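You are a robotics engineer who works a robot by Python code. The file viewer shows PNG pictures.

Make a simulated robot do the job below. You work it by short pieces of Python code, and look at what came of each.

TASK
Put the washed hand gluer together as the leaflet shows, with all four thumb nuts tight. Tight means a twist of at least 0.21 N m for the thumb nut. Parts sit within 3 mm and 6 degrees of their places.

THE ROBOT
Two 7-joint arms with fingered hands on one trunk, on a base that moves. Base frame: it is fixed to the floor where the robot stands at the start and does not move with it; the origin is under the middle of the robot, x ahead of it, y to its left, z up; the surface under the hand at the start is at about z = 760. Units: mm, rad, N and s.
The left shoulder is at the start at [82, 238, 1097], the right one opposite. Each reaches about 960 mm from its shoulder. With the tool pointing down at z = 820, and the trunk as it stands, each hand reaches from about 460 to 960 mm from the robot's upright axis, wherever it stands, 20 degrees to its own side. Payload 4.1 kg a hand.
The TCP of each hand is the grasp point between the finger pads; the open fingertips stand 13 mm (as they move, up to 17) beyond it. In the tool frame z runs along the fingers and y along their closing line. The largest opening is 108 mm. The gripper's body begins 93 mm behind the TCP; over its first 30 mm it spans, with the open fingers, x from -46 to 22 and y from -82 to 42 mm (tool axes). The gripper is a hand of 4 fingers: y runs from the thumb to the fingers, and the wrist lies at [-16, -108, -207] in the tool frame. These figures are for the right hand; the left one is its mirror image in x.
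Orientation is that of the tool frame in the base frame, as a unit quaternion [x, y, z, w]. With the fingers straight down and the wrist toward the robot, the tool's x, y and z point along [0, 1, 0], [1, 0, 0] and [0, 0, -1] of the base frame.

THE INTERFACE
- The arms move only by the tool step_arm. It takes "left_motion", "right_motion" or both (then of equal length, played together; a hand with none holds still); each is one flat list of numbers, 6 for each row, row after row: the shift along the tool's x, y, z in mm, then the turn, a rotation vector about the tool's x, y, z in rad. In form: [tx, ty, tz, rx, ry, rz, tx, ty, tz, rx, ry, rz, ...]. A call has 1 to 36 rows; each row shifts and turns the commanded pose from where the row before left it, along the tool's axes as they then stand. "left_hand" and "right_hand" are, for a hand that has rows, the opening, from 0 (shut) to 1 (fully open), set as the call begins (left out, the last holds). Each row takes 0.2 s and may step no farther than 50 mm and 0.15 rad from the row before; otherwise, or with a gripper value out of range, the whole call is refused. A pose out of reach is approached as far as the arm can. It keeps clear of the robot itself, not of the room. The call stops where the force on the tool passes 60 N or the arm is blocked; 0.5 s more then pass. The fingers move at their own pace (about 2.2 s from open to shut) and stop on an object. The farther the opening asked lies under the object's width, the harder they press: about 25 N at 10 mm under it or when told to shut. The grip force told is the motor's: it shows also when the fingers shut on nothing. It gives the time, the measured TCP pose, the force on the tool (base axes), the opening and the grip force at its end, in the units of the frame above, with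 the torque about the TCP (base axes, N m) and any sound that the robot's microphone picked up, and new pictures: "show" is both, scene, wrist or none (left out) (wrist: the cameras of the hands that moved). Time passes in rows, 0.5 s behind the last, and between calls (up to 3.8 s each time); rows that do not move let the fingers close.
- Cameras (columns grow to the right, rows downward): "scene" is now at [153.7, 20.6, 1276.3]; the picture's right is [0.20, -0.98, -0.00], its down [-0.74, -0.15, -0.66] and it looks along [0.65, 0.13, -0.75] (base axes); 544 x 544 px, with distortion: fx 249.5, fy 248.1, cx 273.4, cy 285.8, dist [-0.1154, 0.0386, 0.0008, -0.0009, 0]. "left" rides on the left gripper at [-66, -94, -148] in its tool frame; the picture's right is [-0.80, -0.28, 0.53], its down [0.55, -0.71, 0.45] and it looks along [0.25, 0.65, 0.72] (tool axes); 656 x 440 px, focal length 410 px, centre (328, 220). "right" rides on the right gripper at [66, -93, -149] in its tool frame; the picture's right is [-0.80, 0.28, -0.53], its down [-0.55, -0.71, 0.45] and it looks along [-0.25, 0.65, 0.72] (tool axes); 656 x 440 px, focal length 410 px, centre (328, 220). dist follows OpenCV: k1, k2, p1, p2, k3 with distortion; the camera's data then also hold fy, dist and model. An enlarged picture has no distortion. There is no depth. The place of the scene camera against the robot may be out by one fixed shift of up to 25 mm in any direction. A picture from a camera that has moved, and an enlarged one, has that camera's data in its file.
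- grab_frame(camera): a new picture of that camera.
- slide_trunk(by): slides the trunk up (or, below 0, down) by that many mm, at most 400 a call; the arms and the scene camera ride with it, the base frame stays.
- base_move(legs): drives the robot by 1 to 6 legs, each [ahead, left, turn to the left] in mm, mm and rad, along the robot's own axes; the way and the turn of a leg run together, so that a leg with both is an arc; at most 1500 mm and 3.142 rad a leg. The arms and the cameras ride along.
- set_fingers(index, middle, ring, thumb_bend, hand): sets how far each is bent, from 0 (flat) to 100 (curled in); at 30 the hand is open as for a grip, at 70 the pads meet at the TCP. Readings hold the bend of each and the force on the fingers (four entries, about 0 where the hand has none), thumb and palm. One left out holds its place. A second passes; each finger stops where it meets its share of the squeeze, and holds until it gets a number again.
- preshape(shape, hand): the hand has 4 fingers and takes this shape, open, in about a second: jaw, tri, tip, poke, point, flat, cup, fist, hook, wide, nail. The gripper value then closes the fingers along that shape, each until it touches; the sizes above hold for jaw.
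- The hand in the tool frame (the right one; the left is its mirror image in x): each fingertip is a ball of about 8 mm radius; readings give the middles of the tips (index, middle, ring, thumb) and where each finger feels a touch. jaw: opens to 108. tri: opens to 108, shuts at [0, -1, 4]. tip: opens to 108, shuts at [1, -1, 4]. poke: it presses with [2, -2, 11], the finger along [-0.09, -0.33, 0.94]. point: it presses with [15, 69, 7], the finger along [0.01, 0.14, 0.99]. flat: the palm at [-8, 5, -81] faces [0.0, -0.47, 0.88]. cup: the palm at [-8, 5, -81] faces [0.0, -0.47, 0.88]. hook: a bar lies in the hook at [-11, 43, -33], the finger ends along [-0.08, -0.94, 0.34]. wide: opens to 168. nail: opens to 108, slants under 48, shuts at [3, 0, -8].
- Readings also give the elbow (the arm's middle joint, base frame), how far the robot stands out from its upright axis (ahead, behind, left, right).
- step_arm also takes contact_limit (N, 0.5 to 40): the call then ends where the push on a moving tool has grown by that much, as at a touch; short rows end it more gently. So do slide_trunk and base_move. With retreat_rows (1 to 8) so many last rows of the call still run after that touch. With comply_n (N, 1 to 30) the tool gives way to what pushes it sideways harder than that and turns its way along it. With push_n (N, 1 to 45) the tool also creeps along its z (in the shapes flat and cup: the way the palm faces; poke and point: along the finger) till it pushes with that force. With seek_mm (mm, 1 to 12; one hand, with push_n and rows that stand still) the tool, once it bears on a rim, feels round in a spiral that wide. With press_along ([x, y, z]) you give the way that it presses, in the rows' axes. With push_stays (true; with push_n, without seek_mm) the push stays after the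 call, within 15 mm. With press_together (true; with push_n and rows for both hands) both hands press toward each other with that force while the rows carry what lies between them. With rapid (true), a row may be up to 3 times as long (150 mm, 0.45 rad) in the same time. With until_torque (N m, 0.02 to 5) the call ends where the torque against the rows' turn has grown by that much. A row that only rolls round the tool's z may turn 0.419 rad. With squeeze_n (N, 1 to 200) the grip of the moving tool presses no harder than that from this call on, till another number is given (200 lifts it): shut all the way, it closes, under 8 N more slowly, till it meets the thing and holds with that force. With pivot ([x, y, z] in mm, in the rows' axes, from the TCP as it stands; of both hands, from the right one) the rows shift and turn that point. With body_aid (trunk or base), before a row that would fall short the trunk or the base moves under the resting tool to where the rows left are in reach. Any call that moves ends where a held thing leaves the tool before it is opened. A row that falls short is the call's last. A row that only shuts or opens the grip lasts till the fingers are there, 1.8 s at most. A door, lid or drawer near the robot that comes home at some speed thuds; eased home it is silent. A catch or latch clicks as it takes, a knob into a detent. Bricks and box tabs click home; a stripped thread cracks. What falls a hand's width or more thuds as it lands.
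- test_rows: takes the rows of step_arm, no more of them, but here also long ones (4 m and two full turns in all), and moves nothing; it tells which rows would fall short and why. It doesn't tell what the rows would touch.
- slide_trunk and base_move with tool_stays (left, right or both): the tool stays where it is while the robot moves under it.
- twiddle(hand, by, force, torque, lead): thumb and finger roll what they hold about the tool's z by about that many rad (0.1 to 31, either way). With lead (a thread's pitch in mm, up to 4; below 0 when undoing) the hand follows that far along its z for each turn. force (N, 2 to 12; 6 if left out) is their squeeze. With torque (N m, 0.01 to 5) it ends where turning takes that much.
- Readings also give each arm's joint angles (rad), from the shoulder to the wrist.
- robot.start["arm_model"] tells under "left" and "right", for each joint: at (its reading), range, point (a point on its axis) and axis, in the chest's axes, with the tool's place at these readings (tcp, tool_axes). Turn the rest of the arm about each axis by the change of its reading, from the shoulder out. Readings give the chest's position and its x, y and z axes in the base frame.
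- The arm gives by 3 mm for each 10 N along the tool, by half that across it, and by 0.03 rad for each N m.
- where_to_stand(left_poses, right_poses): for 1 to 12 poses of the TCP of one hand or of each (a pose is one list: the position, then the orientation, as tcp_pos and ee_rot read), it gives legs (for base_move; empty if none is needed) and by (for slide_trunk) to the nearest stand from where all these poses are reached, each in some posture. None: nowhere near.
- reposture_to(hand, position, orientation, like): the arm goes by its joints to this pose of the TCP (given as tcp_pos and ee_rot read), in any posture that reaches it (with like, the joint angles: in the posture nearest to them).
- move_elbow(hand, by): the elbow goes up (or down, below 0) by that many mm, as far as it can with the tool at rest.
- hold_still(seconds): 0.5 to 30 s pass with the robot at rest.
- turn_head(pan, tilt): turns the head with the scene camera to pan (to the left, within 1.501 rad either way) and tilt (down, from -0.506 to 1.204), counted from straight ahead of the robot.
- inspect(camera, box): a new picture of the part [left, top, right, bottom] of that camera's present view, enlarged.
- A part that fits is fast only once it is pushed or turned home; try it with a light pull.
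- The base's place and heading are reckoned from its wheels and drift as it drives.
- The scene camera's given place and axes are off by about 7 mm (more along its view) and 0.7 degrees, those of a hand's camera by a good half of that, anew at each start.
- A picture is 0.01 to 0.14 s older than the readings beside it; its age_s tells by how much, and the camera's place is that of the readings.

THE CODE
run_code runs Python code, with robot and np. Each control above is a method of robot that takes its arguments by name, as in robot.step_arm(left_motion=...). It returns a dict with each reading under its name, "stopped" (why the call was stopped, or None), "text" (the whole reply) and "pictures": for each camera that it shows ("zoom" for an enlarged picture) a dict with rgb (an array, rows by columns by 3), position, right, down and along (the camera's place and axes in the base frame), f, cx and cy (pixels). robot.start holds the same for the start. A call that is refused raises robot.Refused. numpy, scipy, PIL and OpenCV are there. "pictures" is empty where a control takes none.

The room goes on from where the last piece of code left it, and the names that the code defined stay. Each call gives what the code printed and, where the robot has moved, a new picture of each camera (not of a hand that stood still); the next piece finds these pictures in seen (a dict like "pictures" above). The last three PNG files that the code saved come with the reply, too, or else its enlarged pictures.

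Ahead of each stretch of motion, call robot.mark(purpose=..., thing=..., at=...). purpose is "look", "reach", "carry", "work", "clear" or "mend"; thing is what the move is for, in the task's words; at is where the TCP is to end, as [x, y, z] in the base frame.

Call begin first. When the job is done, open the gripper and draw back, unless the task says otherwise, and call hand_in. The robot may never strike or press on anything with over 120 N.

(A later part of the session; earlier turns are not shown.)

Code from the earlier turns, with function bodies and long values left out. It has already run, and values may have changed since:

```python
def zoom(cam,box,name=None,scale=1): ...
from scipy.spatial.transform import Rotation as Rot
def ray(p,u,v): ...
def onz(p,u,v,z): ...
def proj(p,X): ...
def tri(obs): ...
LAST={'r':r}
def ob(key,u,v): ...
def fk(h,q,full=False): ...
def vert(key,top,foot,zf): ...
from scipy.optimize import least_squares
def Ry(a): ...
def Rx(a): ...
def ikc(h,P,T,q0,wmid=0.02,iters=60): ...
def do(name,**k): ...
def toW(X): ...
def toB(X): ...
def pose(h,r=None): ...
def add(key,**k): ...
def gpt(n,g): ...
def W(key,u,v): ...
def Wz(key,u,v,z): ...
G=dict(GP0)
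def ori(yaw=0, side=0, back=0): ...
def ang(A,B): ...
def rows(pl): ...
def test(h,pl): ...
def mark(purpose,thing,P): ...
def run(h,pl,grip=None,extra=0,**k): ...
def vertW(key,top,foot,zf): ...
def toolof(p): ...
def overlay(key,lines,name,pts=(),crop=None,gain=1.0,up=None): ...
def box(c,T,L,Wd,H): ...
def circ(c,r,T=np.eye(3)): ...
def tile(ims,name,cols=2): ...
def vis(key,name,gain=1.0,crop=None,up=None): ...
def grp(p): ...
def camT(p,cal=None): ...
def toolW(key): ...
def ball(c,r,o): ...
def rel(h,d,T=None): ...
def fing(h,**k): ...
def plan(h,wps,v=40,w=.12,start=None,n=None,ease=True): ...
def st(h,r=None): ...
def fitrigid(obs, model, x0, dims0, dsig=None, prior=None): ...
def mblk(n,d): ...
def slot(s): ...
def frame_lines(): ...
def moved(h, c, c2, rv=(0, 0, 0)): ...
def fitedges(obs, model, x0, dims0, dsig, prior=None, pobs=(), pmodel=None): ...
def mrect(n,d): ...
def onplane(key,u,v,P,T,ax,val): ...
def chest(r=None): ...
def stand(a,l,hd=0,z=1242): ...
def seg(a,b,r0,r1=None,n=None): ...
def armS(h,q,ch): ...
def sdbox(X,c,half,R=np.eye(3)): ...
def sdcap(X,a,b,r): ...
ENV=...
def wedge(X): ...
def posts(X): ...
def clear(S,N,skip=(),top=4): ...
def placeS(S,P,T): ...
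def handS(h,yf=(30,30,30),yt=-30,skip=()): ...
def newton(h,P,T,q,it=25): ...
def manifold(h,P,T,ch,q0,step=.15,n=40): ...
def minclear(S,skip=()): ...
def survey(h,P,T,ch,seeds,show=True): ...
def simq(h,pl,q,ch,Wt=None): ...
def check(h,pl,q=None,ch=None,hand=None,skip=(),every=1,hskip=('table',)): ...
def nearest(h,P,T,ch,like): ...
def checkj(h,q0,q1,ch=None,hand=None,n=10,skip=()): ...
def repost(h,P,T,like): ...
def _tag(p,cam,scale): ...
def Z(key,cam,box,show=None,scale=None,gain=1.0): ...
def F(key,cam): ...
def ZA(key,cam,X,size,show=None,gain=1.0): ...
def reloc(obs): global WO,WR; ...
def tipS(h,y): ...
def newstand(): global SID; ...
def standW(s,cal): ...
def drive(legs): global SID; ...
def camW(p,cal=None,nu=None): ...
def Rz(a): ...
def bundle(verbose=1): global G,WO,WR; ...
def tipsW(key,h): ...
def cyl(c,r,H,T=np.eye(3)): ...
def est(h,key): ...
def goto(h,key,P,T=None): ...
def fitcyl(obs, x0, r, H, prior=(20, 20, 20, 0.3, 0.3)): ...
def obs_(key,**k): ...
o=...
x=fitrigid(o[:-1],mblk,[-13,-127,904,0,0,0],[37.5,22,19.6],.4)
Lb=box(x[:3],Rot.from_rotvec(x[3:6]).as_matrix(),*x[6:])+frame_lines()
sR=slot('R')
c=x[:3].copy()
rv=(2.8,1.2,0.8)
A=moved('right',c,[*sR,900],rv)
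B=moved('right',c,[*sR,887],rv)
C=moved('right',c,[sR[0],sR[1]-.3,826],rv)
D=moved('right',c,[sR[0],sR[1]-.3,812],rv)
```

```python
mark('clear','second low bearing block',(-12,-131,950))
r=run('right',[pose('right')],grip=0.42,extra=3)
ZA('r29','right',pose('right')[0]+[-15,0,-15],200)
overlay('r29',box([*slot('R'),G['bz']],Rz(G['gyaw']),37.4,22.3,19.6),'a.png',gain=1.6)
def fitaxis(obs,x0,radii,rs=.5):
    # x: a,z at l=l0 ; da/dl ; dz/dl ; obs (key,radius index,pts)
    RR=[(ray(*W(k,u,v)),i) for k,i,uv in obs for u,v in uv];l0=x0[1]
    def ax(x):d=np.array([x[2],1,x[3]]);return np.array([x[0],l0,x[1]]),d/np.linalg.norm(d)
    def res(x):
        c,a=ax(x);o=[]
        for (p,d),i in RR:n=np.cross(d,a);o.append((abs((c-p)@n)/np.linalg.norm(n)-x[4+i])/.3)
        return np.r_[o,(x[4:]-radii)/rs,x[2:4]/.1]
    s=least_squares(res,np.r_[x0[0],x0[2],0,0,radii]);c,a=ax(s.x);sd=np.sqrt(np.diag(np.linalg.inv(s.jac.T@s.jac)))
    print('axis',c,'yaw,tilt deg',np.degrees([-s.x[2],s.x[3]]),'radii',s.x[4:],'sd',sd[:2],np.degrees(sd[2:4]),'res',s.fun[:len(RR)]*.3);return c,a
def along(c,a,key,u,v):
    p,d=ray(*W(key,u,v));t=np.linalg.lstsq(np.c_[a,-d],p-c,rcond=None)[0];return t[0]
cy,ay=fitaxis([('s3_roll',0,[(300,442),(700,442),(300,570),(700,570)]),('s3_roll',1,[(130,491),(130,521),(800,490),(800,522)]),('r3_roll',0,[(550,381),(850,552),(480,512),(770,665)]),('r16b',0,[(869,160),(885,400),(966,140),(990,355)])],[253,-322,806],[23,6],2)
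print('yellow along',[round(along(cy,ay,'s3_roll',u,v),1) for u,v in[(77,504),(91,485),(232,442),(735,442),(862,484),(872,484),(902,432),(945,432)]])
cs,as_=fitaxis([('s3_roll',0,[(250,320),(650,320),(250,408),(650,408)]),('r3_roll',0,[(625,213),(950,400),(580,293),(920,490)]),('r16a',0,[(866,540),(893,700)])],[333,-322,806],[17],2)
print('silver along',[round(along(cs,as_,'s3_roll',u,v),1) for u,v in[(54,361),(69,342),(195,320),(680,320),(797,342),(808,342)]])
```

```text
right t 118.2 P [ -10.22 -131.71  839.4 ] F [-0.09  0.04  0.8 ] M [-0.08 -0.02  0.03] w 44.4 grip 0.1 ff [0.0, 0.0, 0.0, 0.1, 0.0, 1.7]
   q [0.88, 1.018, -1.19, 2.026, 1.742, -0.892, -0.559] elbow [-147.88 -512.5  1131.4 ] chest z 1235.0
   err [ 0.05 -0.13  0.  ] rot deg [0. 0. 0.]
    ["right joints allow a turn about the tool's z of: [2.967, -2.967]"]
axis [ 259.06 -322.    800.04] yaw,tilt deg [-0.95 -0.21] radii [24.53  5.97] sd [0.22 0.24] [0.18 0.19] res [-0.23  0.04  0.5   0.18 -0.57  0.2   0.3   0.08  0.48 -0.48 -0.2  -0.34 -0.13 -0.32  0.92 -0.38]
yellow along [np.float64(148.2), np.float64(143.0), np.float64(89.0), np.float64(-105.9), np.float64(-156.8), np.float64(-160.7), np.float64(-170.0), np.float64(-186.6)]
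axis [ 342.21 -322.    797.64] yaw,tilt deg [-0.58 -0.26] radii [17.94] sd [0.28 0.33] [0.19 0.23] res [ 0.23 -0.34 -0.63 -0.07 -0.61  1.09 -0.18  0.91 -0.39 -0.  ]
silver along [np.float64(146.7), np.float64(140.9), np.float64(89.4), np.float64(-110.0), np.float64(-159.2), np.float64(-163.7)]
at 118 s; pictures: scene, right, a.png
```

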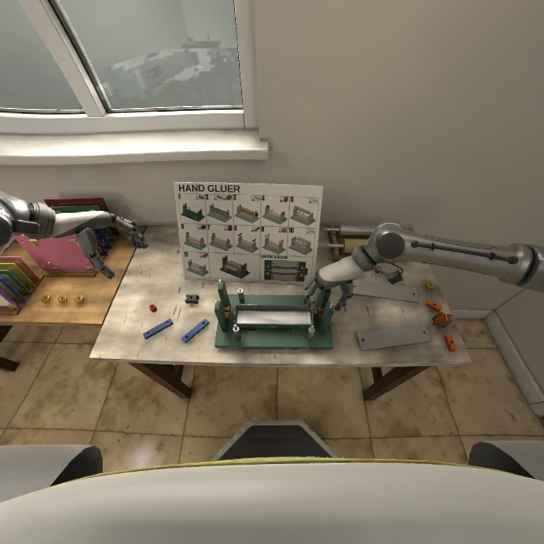

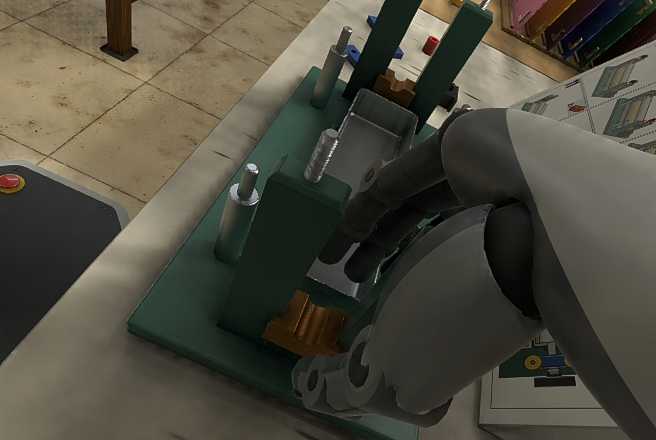

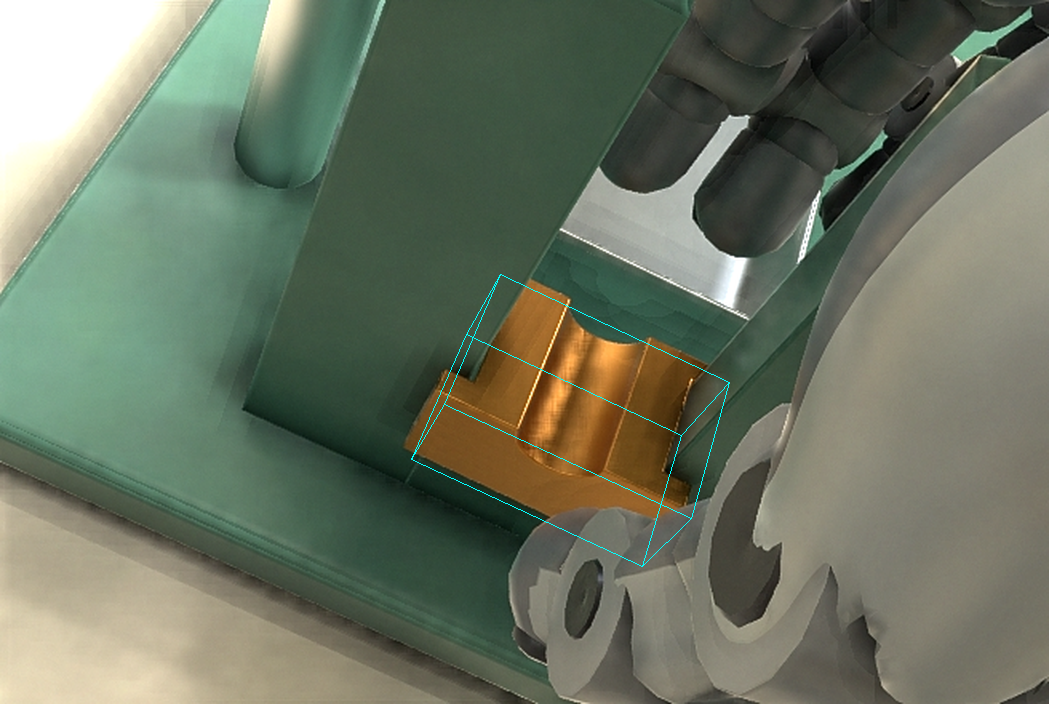

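```python
ENV['yellow']=lambda X:np.minimum(sdcap(X,(260,-255,800),(257,-406,800),24.5),sdcap(X,(261,-178,800),(256,-480,800),8))
ENV['silver']=lambda X:np.minimum(sdcap(X,(343,-248,798),(341,-414,798),18),sdcap(X,(344,-178,798),(340,-480,798),8))
p,T=pose('right');Ty=ori(-0.9);Py=np.array([258.7,-344,804.5])
pl=plan('right',[(p+[0,0,55],None,28),(p+[0,-3,112],None,30),(p+[15,-35,120],ori(82,-10)),((170,-300,925),ori(25,-3)),(Py+[-3,0,75],Ty),(Py+[0,0,45],Ty,20)])
Q=check('right',pl,hand=handS('right',(42,42,42),-42),every=3)
pl2=plan('right',[(Py,Ty),(Py+[0,0,50],None),((150,-300,930),None),((-5,-120,965),None),((-12,-6,965),None),((-12,-6,820),None)],start=pl[-1])
Q=check('right',pl2,q=Q[-1],hand=handS('right',(32,32,32),-32),every=2)
```

```text
0 [ -10. -132.  839.] [ 0.88  1.02 -1.19  2.03  1.74 -0.89 -0.56] lim4 0.49 el [-147. -513. 1133.] (129, 'wrist', 'posts') (-1, 'palm', 'posts') 
3 [ -10. -132.  903.] [ 0.95  1.08 -1.13  2.11  1.82 -0.94 -0.49] lim4 0.41 el [-145. -523. 1168.] (177, 'wrist', 'posts') (23, 'middle', 'posts') 
6 [   4. -165.  959.] [ 1.01  1.23 -1.08  2.2   1.8  -0.92 -0.33] lim4 0.31 el [-169. -550. 1214.] (247, 'wrist', 'posts') (29, 'middle', 'posts') 
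9 [  52. -219.  954.] [ 0.96  1.33 -1.1   2.18  1.6  -0.79 -0.06] lim4 0.34 el [-201. -572. 1226.] (265, 'wrist', 'posts') (66, 'index', 'posts') 
12 [ 113. -264.  941.] [ 0.91  1.32 -1.12  2.08  1.3  -0.73  0.3 ] lim4 0.43 el [-207. -574. 1215.] (256, 'wrist', 'posts') (116, 'index', 'leaflet') 
15 [ 178. -305.  923.] [ 0.86  1.24 -1.1   1.93  1.   -0.79  0.67] lim4 0.59 el [-194. -563. 1185.] (236, 'wrist', 'posts') (92, 'middle', 'yellow') 
18 [ 250. -342.  890.] [ 0.87  1.07 -1.09  1.66  0.79 -0.9   0.94] lim4 0.85 el [-159. -527. 1146.] (215, 'wrist', 'posts') (59, 'index', 'yellow') 
21 [ 259. -344.  850.] [ 0.83  1.   -1.1   1.57  0.7  -0.89  1.  ] lim4 0.95 el [-153. -512. 1119.] (191, 'wrist', 'posts') (29, 'thumb', 'yellow') 
0 [ 259. -344.  850.] [ 0.83  1.   -1.1   1.57  0.7  -0.89  1.  ] lim4 0.95 el [-153. -512. 1119.] (191, 'wrist', 'posts') (23, 'index', 'yellow') 
2 [ 259. -344.  810.] [ 0.79  0.95 -1.12  1.49  0.65 -0.83  1.01] lim4 1.02 el [-154. -502. 1097.] (174, 'wrist', 'yellow') (0, 'index', 'yellow') 
4 [ 244. -339.  882.] [ 0.84  1.06 -1.09  1.68  0.72 -0.95  1.03] lim4 0.83 el [-160. -526. 1136.] (200, 'wrist', 'posts') (47, 'index', 'yellow') 
6 [ 181. -315.  918.] [ 0.8   1.17 -1.05  1.97  0.67 -1.08  1.17] lim4 0.54 el [-189. -553. 1156.] (201, 'wrist', 'posts') (91, 'index', 'yellow') 
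8 [ 117. -278.  940.] [ 0.77  1.21 -1.05  2.22  0.61 -1.23  1.32] lim4 0.30 el [-204. -564. 1161.] (198, 'wrist', 'posts') (142, 'index', 'yellow') 
10 [  60. -229.  954.] [ 0.77  1.17 -1.07  2.42  0.55 -1.43  1.46] lim4 0.10 el [-194. -555. 1149.] (196, 'wrist', 'posts') (99, 'thumb', 'posts') 
12 [  13. -169.  963.] [ 0.82  1.02 -1.14  2.55  0.5  -1.68  1.59] lim4 -0.03 el [-158. -517. 1120.] (204, 'wrist', 'posts') (51, 'index', 'posts') 
14 [ -7. -96. 965.] [ 0.91  0.78 -1.22  2.54  0.48 -1.89  1.71] lim4 -0.03 el [-106. -442. 1090.] (202, 'fore', 'posts') (41, 'middle', 'posts') 
16 [-11. -19. 965.] [ 1.    0.55 -1.27  2.43  0.5  -2.01  1.79] lim6 -0.00 el [ -69. -357. 1075.] (166, 'fore', 'posts') (84, 'ring', 'posts') 
18 [-12.  -6. 901.] [ 0.93  0.52 -1.41  2.32  0.35 -1.89  1.8 ] lim6 0.11 el [ -84. -354. 1048.] (125, 'fore', 'posts') (69, 'ring', 'posts') 
20 [-12.  -6. 833.] [ 0.86  0.52 -1.51  2.2   0.22 -1.76  1.81] lim6 0.25 el [-104. -360. 1023.] (93, 'fore', 'posts') (44, 'ring', 'posts') 
21 [-12.  -6. 820.] [ 0.85  0.51 -1.53  2.17  0.2  -1.73  1.81] lim6 0.28 el [-108. -361. 1018.] (88, 'fore', 'posts') (42, 'ring', 'posts')
at 118 s; pictures: none, as the robot has not moved
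```

```python
Qa=simq('right',pl,LAST['r']['right_joint angles'],chest())
def rollS(P,T,r=24.5,off=13.5,knob=True):
    c=P+T@[off,0,4];u=T[:,0]
    S=seg(c-u*80,c+u*80,r)+seg(c-u*156,c+u*156,7,n=40)
    if knob:S+=[[*(c-u*175),29]]
    return np.array(S)
pl2=plan('right',[(Py,Ty),(Py+[-3,0,55],None),((130,-250,900),ori(-.5,0,5)),((85,-60,930),ori(-.5,0,10)),((45,-6,945),None),((-8,-6,943),None),((-12,-6,900),None),((-12,-6,820),ori(-.5))],start=pl[-1])
Q=check('right',pl2,q=Qa[-1],hand=handS('right',(32,32,32),-32),every=2)
print([(int(minclear(rollS(P,T),('yellow','table','rack')))) for P,T in pl2])
```

```text
0 [ 259. -344.  850.] [ 0.83  1.   -1.1   1.57  0.7  -0.89  1.  ] lim4 0.95 el [-153. -512. 1119.] (191, 'wrist', 'posts') (23, 'index', 'yellow') 
2 [ 259. -344.  810.] [ 0.79  0.95 -1.12  1.49  0.65 -0.83  1.01] lim4 1.02 el [-154. -502. 1097.] (174, 'wrist', 'yellow') (0, 'index', 'yellow') 
4 [ 236. -334.  875.] [ 0.81  1.06 -1.08  1.71  0.66 -0.94  1.08] lim4 0.80 el [-168. -529. 1129.] (189, 'wrist', 'posts') (40, 'index', 'yellow') 
6 [ 172. -293.  890.] [ 0.73  1.11 -1.06  1.99  0.5  -1.08  1.25] lim4 0.53 el [-194. -546. 1124.] (164, 'wrist', 'posts') (71, 'index', 'yellow') 
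8 [ 124. -236.  903.] [ 0.7   1.06 -1.08  2.18  0.36 -1.27  1.38] lim4 0.34 el [-193. -537. 1105.] (134, 'wrist', 'posts') (102, 'index', 'leaflet') 
10 [ 108. -161.  915.] [ 0.76  0.9  -1.14  2.23  0.27 -1.47  1.45] lim4 0.29 el [-156. -491. 1076.] (109, 'wrist', 'posts') (43, 'thumb', 'posts') 
12 [ 93. -85. 925.] [ 0.83  0.71 -1.2   2.22  0.2  -1.65  1.51] lim4 0.29 el [-119. -428. 1052.] (116, 'wrist', 'posts') (43, 'thumb', 'posts') 
14 [ 62. -17. 942.] [ 0.89  0.53 -1.26  2.23  0.18 -1.84  1.57] lim6 0.17 el [ -93. -360. 1038.] (118, 'fore', 'posts') (100, 'thumb', 'posts') 
16 [ -9.  -6. 940.] [ 0.85  0.45 -1.35  2.36  0.09 -2.03  1.64] lim6 -0.02 el [-103. -337. 1013.] (120, 'fore', 'posts') (88, 'ring', 'posts') 
18 [-12.  -6. 863.] [ 0.76  0.47 -1.42  2.24  0.06 -1.86  1.67] lim6 0.15 el [-128. -353.  991.] (102, 'fore', 'posts') (52, 'ring', 'posts') 
20 [-12.  -6. 820.] [ 0.73  0.48 -1.42  2.15  0.12 -1.76  1.66] lim6 0.25 el [-138. -358.  982.] (88, 'fore', 'posts') (42, 'ring', 'posts') 
[52, 45, 40, 54, 57, 20, 3, 32, 38, 47, 55, 50, 44, 36, 39, 17, 20, 6, 7, 7, 7]
at 118 s; pictures: none, as the robot has not moved
```

```python
def rollS(P,T,r=24.5,off=13.5,knob=True,side=-12):
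    u=T@Ry(np.radians(side))@[1,0,0];c=P+T@[0,0,3]+u*off
    S=seg(c-u*80,c+u*80,r)+seg(c-u*156,c+u*156,7,n=40)
    if knob:S+=[[*(c-u*175),29]]
    return np.array(S)
p,T=pose('right');Ty=ori(-0.9,-12);Py=np.array([258.7,-345,804.5])
pl=plan('right',[(p+[0,0,55],None,28),(p+[0,-3,112],None,30),(p+[15,-35,120],ori(82,-12)),((170,-300,925),ori(25,-12)),(Py+[-3,0,75],Ty),(Py+[0,0,45],Ty,20)])
Qa=simq('right',pl,LAST['r']['right_joint angles'],chest())
pl2=plan('right',[(Py,Ty),(Py+[-3,0,55],None),((140,-330,895),None),((95,-200,915),ori(-.5,-12)),((85,-60,935),None),((45,-6,945),None),((-8,-6,943),None),((-12,-6,900),None),((-12,-6,820),None)],start=pl[-1])
Q=check('right',pl2,q=Qa[-1],hand=handS('right',(32,32,32),-32),every=3)
print([(int(minclear(rollS(P,T),('yellow','table','rack')))) for P,T in pl2])
mark('reach','yellow roller',Py)
r=run('right',pl,grip=0.64,extra=1)
F('r30','right');ZA('s30','scene',(290,-330,800),125,'b.png',gain=1.2);Z('r30a','right',[0,150,400,440],'a.png',gain=1.5);
```

```text
0 [ 259. -345.  850.] [ 0.83  1.06 -1.12  1.54  0.9  -0.68  0.97] lim4 0.97 el [-163. -526. 1131.] (206, 'wrist', 'yellow') (22, 'middle', 'yellow') 
3 [ 257. -345.  849.] [ 0.82  1.06 -1.12  1.55  0.9  -0.68  0.98] lim4 0.97 el [-165. -527. 1131.] (206, 'wrist', 'yellow') (20, 'middle', 'yellow') 
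6 [ 157. -334.  891.] [ 0.68  1.27 -1.04  1.97  0.72 -0.78  1.22] lim4 0.55 el [-233. -580. 1162.] (229, 'wrist', 'posts') (77, 'middle', 'yellow') 
9 [ 102. -242.  910.] [ 0.66  1.2  -1.04  2.22  0.55 -1.04  1.43] lim4 0.30 el [-222. -567. 1137.] (177, 'wrist', 'posts') (108, 'thumb', 'posts') 
12 [  90. -127.  925.] [ 0.79  0.94 -1.11  2.26  0.48 -1.34  1.56] lim4 0.25 el [-153. -499. 1094.] (135, 'wrist', 'posts') (28, 'thumb', 'posts') 
15 [ 64. -17. 943.] [ 0.91  0.66 -1.19  2.26  0.44 -1.59  1.69] lim4 0.26 el [ -95. -405. 1069.] (147, 'fore', 'posts') (100, 'middle', 'leaflet') 
18 [-12.  -6. 902.] [ 0.81  0.61 -1.34  2.37  0.24 -1.69  1.8 ] lim4 0.15 el [-118. -396. 1027.] (134, 'fore', 'posts') (67, 'ring', 'posts') 
21 [-12.  -6. 820.] [ 0.71  0.6  -1.44  2.2   0.08 -1.52  1.81] lim4 0.31 el [-148. -402.  997.] (98, 'fore', 'posts') (33, 'ring', 'posts') 
[53, 45, 40, 55, 60, 40, 41, 53, 65, 51, 43, 41, 41, 41, 40, 40, 17, 21, 6, 6, 6, 6]
right t 122.9 P [ 258.64 -345.2   849.9 ] F [ 0.18 -0.08  0.  ] M [ 0.01 -0.04  0.03] w 71.9 grip 0.0 ff [0.1, 0.0, 0.0, 0.1, 0.0, 0.0]
   q [0.799, 1.033, -1.089, 1.517, 0.892, -0.672, 0.949] elbow [-165.45 -523.69 1132.  ] chest z 1247.7
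   err [-0.06 -0.2   0.4 ] rot deg [0.29 0.06 0.06]
    ["right joints allow a turn about the tool's z of: [2.094, -0.349]"]
at 123 s; pictures: scene, right, b.png, a.png
```

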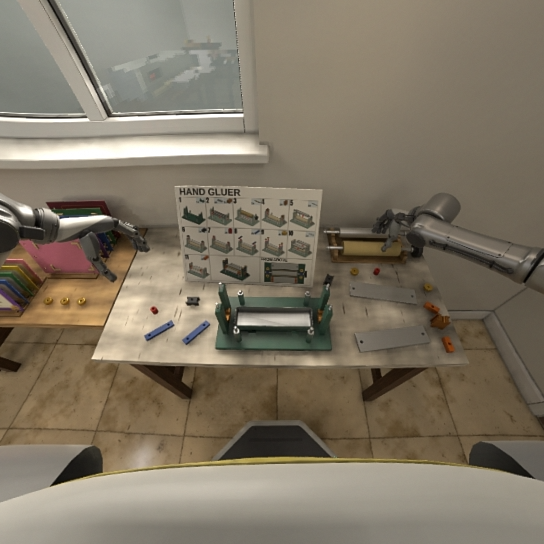

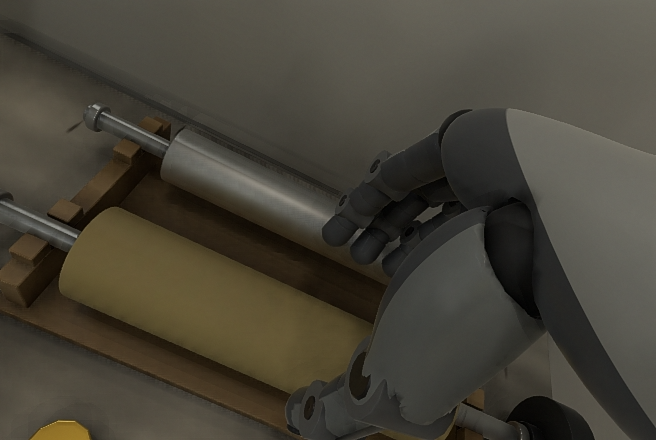

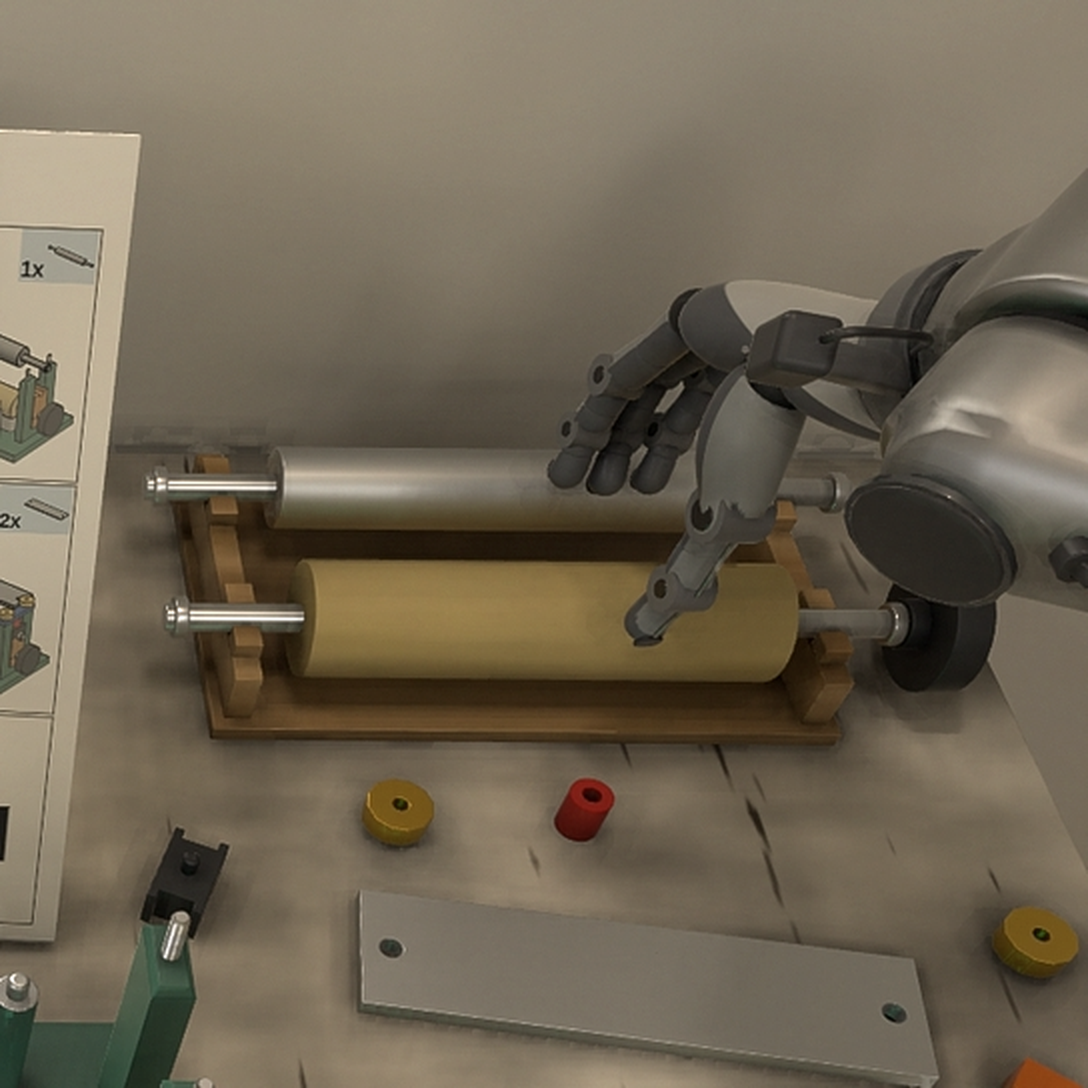

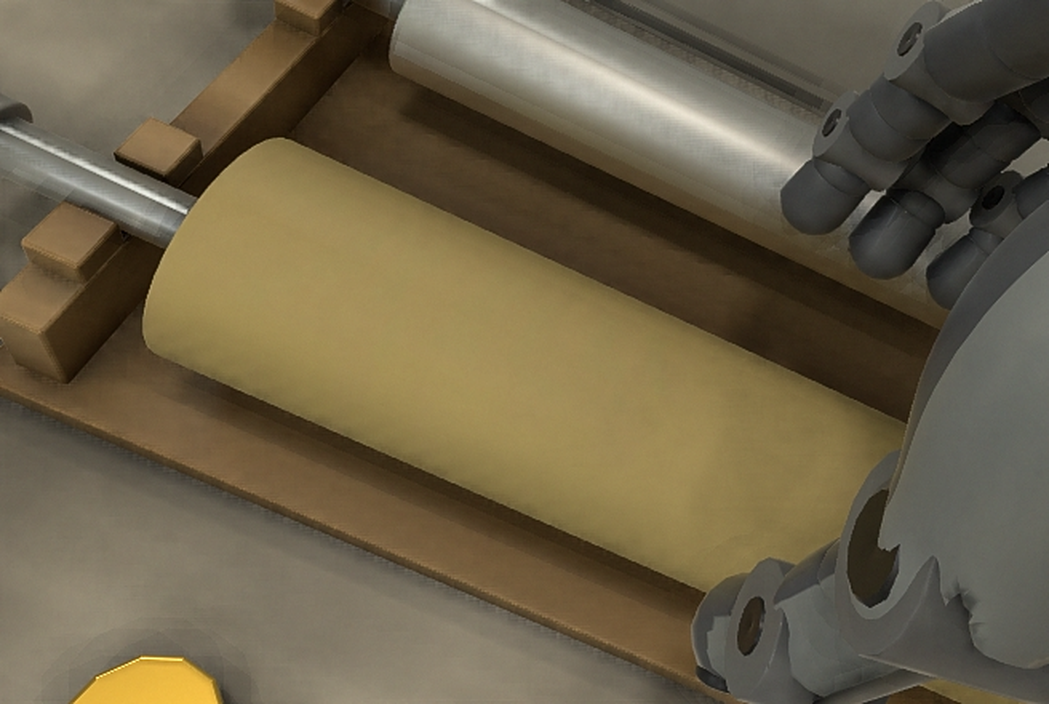

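```python
add('s30',nut1=(400,804),red2n=(592,794),nut2=(1041,934),p1a=(391,947),p1b=(894,1013),rackFL=(211,740),rackFR=(838,745),stud_RB=(181,917),pin_RB=(17,981));bundle(0)
cy,ay=fitaxis([('s30',0,[(350,560),(600,562),(350,678),(700,681)]),('r30a',0,[(295,143),(600,283),(900,421),(165,358),(450,482),(705,590)]),('r30a',1,[(40,125),(190,195),(10,180),(160,246)]),('r3_roll',0,[(550,381),(850,552),(480,512),(770,665)]),('r16b',0,[(869,160),(885,400),(966,140),(990,355)])],[259,-345,800],[24.5,6],2)
cs,as_=fitaxis([('s30',0,[(300,447),(540,449),(300,528),(680,531)]),('r30a',0,[(405,75),(700,213),(930,325)]),('r3_roll',0,[(625,213),(950,400),(580,293),(920,490)]),('r16a',0,[(866,540),(893,700)])],[342,-332,798],[18],2)
print(toolW('r30a')[0])
Ty=ori(np.degrees(-ay[0]),-12);Py=np.array([cy[0]+1,-345,cy[2]+4.3])
r=run('right',plan('right',[goto('right','r30a',Py,Ty)],v=14))
r=run('right',[pose('right')],grip=0,extra=2,squeeze_n=25);print(r['right_fingertips'])
```

```text
axis [ 258.49 -345.    800.28] yaw,tilt deg [-0.55  0.12] radii [24.63  5.99] sd [0.2  0.26] [0.13 0.18] res [-0.2   0.27  0.61 -0.03 -0.2   0.03  0.21  0.52  0.5  -0.04  0.03 -0.35  0.24  0.08  0.91 -0.65 -0.94 -0.44 -0.13 -0.41  0.52 -0.54]
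axis [ 341.53 -332.    798.68] yaw,tilt deg [-0.96 -0.87] radii [18.02] sd [0.3  0.38] [0.2  0.26] res [ 0.5   0.01 -0.81 -0.25 -0.06 -0.19  0.81 -0.83  1.06 -0.1   0.65 -0.38 -0.41]
[ 257.54 -348.01  848.75]
right t 124.3 P [ 259.28 -343.66  804.3 ] F [0.26 0.32 0.4 ] M [-0.04 -0.01  0.  ] w 71.9 grip 0.0 ff [0.1, 0.0, 0.0, 0.1, 0.1, 0.1]
   q [0.764, 0.962, -1.101, 1.422, 0.853, -0.616, 0.922] elbow [-165.36 -506.41 1108.2 ] chest z 1247.7
   err [-0.75  0.01 -0.86] rot deg [-0.28  0.04  0.27]
    ["right joints allow a turn about the tool's z of: [1.92, -0.175]"]
right t 126.6 P [ 260.58 -342.27  805.3 ] F [ 3.65  0.52 -0.1 ] M [0.01 0.   0.06] w 39.6 grip 24.9 ff [14.8, 8.5, 3.7, 0.0, 23.1, 0.1]
   q [0.766, 0.963, -1.101, 1.422, 0.855, -0.616, 0.918] elbow [-159.32 -506.44 1105.4 ] chest z 1247.7
   right_touch [[8.5, 22.9, 3.2], [-8.6, 22.9, 4.0], [-28.6, 22.1, -0.2], [-3.5, -25.5, 2.9]]
   err [1.3  1.39 1.  ] rot deg [0.26 0.02 0.1 ]
    ["right joints allow a turn about the tool's z of: [1.92, -0.175]"]
[[8.0, 28.0, 3.9], [-9.7, 27.8, 4.1], [-28.0, 28.2, 0.9], [-1.9, -31.9, 2.8]]
at 127 s; pictures: scene, right
```

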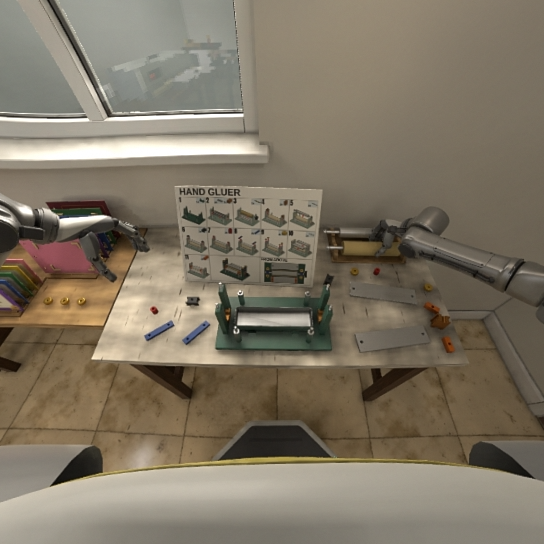

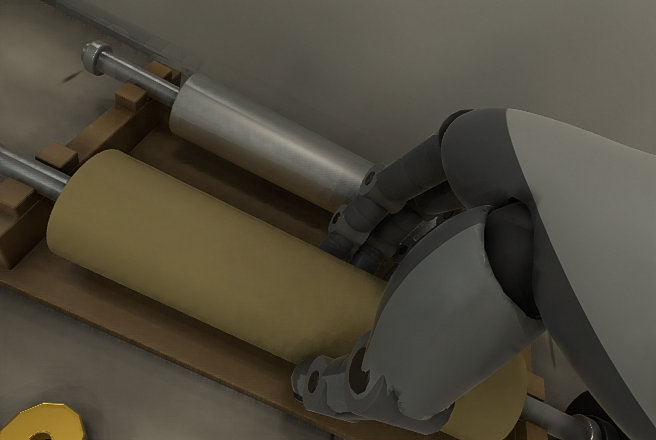

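```python
mark('carry','yellow roller',(-12,-5,819))
r=run('right',plan('right',[rel('right',(-1,0,50))],v=16),extra=2)
print(r['right_fingertips'])
ZA('s31','scene',(260,-335,850),130,'b.png',gain=1.2);F('r31','right');
```

```text
right t 128.5 P [ 260.25 -344.43  852.8 ] F [ 0.19 -0.31 -9.1 ] M [-0.01  0.    0.03] w 37.8 grip 25.8 ff [12.1, 7.4, 3.7, 0.0, 23.7, 0.0]
   q [0.815, 1.045, -1.098, 1.536, 0.895, -0.684, 0.953] elbow [-164.63 -523.04 1131.6 ] chest z 1242.8
   right_touch [[9.1, 21.7, 5.6], [-8.5, 21.7, 3.9], [-27.8, 21.7, 0.3], [-2.9, -27.4, 3.0]]
   err [ 0.67 -2.16 -2.5 ] rot deg [-0.17  0.05 -0.19]
    ["right joints allow a turn about the tool's z of: [2.094, -0.349]"]
[[9.1, 27.5, 4.5], [-9.7, 27.8, 4.1], [-28.0, 28.2, 0.9], [-1.9, -31.9, 2.8]]
at 129 s; pictures: scene, right, b.png
```

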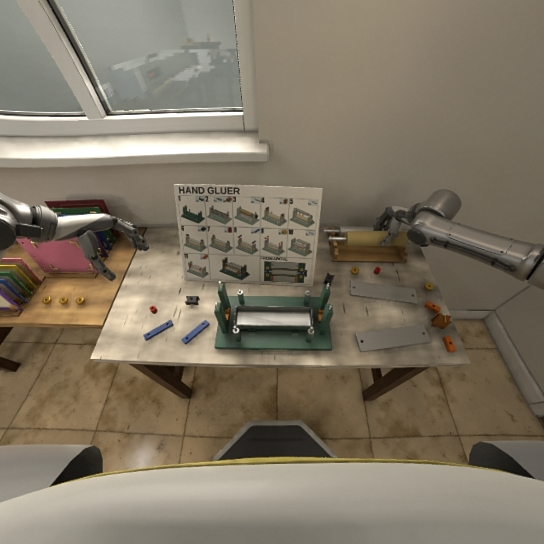

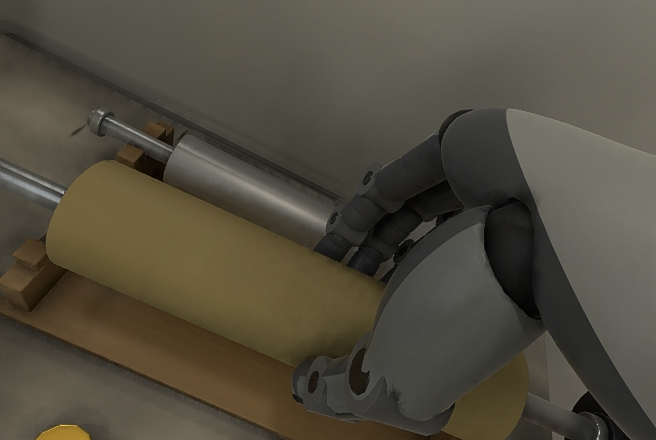

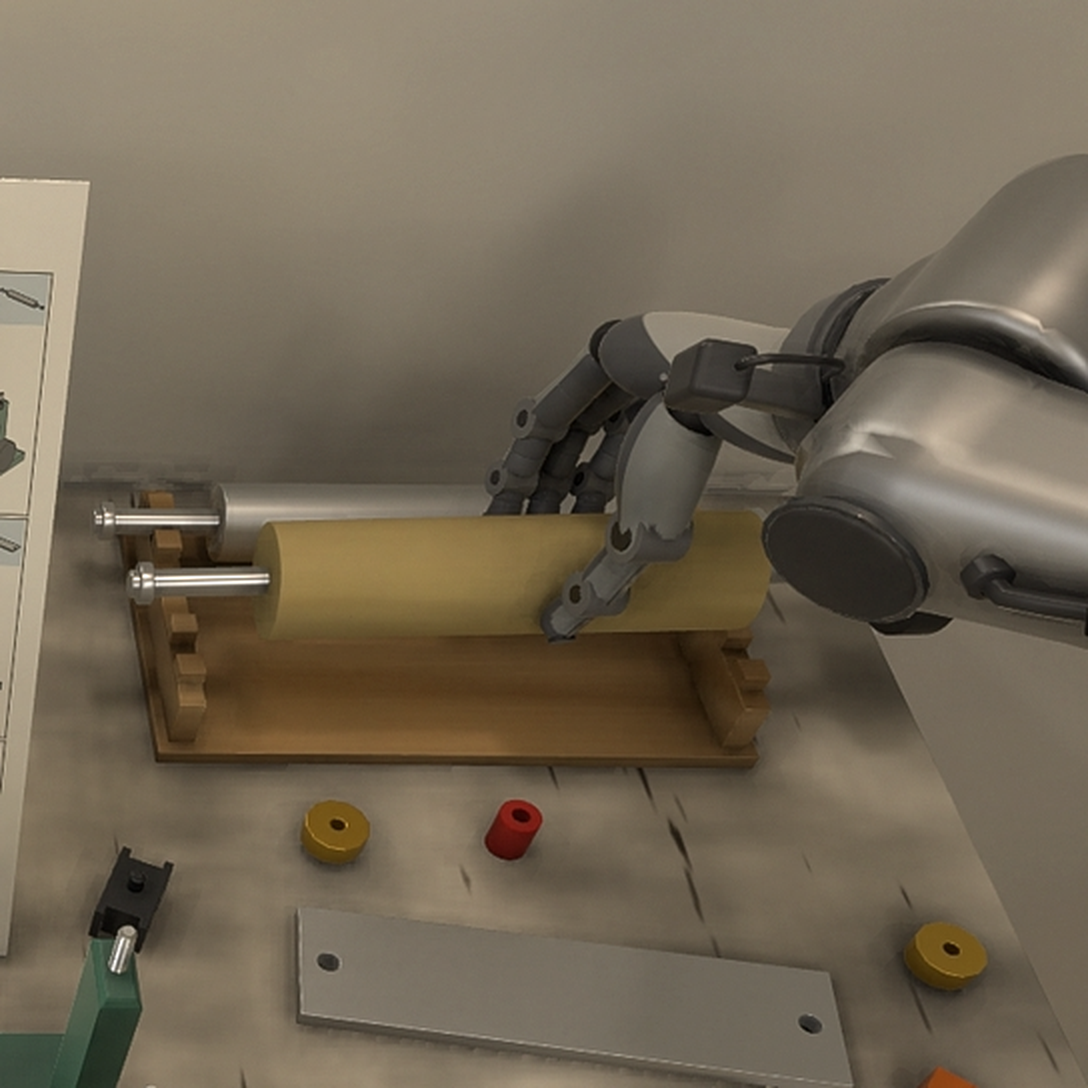

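```python
Z('r31a','right',[0,130,400,440],'a.png',gain=1.5);Z('r31b','right',[420,330,656,440],'b.png',gain=1.5);
```

```text
at 129 s; pictures: a.png, b.png
```

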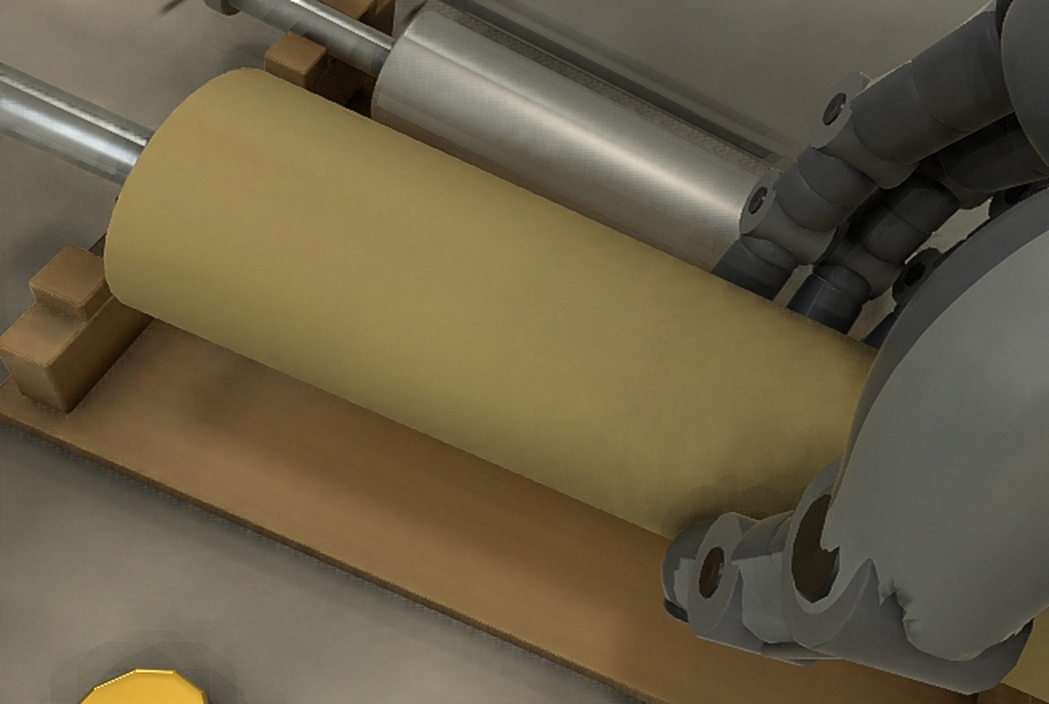

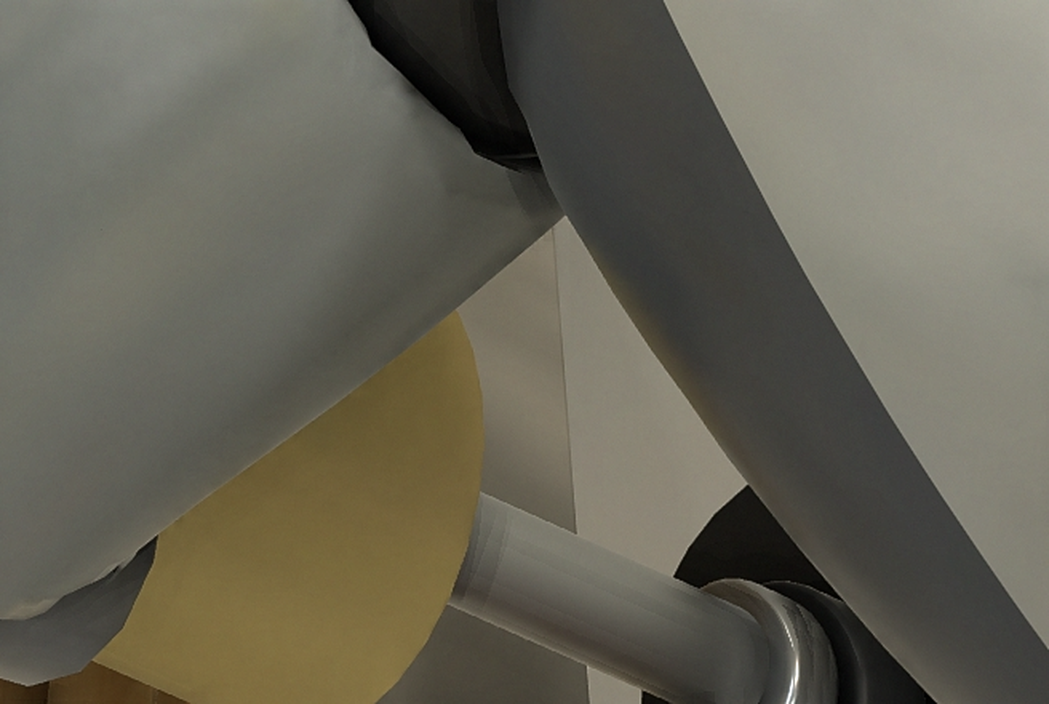

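```python
oy=[('s31',0,[(280,521),(600,514),(740,512),(275,638),(500,634),(740,630)]),('s31',1,[(170,567),(255,566),(170,596),(255,595)]),
('r31a',0,[(262,70),(560,202),(875,350),(125,305),(400,420),(668,541)]),('r31a',1,[(2,65),(150,131),(2,131),(120,184)]),('r31b',1,[(482,492),(690,586),(448,603),(660,695)]),('r31b',0,[(95,661),(190,703)])]
cy,ay=fitaxis(oy,[258,-345,848],[24.6,6],.3)
print(toolW('r31a')[0],pose('right')[0])
print([round(along(cy,ay,'s31',u,v),1) for u,v in[(131,580),(146,562),(274,521)]],[round(along(cy,ay,'r31a',u,v),1) for u,v in[(255,68),(120,302)]],[round(along(cy,ay,'r31b',u,v),1) for u,v in[(745,580)]])
```

```text
axis [ 257.39 -345.    846.5 ] yaw,tilt deg [ 0.19 -1.63] radii [24.73  5.85] sd [0.24 0.35] [0.12 0.18] res [-0.27  0.01 -0.31 -0.2  -0.15  0.01  0.35  0.08  0.12  0.38 -0.02  0.65 -0.15  0.1  -0.41  0.54 -0.36 -0.37 -0.37 -0.19  0.25  0.13 -0.03 -0.15  0.12  0.22]
[ 259.49 -345.08  852.31] [ 260.25 -344.43  852.8 ]
[np.float64(173.0), np.float64(166.8), np.float64(113.3)] [np.float64(114.2), np.float64(113.7)] [np.float64(-134.8)]
at 129 s; pictures: none, as the robot has not moved
```

```python
c=cy+ay*16;rv=(1.63,0,np.degrees(G['gyaw'])-.19);M=lambda P:moved('right',c,P,rv)
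gx,gy=G['gx'],G['gy']
pl=plan('right',[M((215,-328,880)),M((135,-312,893)),M((92,-185,912)),M((84,-45,934)),M((45,gy,945)),(*M((gx+6,gy,943)),20),(*M((gx,gy,925)),14),(*M((gx,gy,836)),22)],v=38)
Q=check('right',pl,hand=handS('right',(30,30,30),-32),every=4)
print([(int(minclear(rollS(P,T,off=16),('yellow','table','rack')))) for P,T in pl])
r=run('right',pl,extra=1)
F('r32','right');ZA('s32','scene',(gx,gy-5,840),145,'b.png',gain=1.1);Z('r32a','right',[0,100,400,440],'a.png',gain=1.5);Z('r32b','right',[420,300,656,440],'c.png',gain=1.5);
```

```text
0 [ 260. -344.  853.] [ 0.81  1.04 -1.1   1.54  0.9  -0.68  0.95] lim4 0.98 el [-163. -525. 1133.] (208, 'wrist', 'yellow') (24, 'middle', 'yellow') 
4 [ 150. -333.  897.] [ 0.64  1.28 -1.01  1.99  0.72 -0.77  1.23] lim4 0.52 el [-240. -583. 1165.] (233, 'wrist', 'posts') (87, 'ring', 'yellow') 
8 [  95. -201.  918.] [ 0.67  1.1  -1.03  2.25  0.5  -1.14  1.48] lim4 0.26 el [-204. -548. 1118.] (159, 'wrist', 'posts') (68, 'thumb', 'posts') 
12 [ 85. -52. 942.] [ 0.85  0.74 -1.14  2.24  0.44 -1.49  1.64] lim4 0.28 el [-113. -436. 1075.] (146, 'wrist', 'posts') (74, 'thumb', 'posts') 
16 [  6.  -8. 950.] [ 0.85  0.62 -1.23  2.4   0.35 -1.73  1.78] lim4 0.12 el [-104. -394. 1050.] (157, 'fore', 'posts') (87, 'ring', 'posts') 
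20 [-10.  -8. 888.] [ 0.76  0.61 -1.35  2.33  0.18 -1.64  1.79] lim4 0.18 el [-132. -401. 1019.] (127, 'fore', 'posts') (57, 'ring', 'posts') 
23 [-10.  -8. 842.] [ 0.7   0.61 -1.4   2.24  0.09 -1.53  1.79] lim4 0.28 el [-149. -405. 1003.] (107, 'fore', 'posts') (38, 'ring', 'posts') 
[53, 70, 50, 38, 44, 57, 68, 50, 45, 43, 44, 44, 43, 43, 23, 17, 18, 20, 15, 6, 3, 3, 3, 3]
right t 133.8 P [-10.36  -6.82 843.9 ] F [ 0.8   0.07 -9.3 ] M [ 0.01 -0.06  0.01] w 36.5 grip 24.9 ff [11.1, 7.3, 3.4, 0.0, 22.5, 0.0]
   q [0.696, 0.604, -1.4, 2.232, 0.086, -1.534, 1.792] elbow [-152.22 -402.52 1003.8 ] chest z 1242.7
   right_touch [[9.5, 21.6, 6.1], [-9.4, 21.6, 5.3], [-27.6, 22.1, 0.3], [-3.3, -26.6, 3.0]]
   err [-0.71  1.05  1.58] rot deg [-0.16 -0.08 -0.05]
    ["right joints allow a turn about the tool's z of: [1.047, -5.061]"]
at 134 s; pictures: scene, right, b.png, a.png, c.png
```

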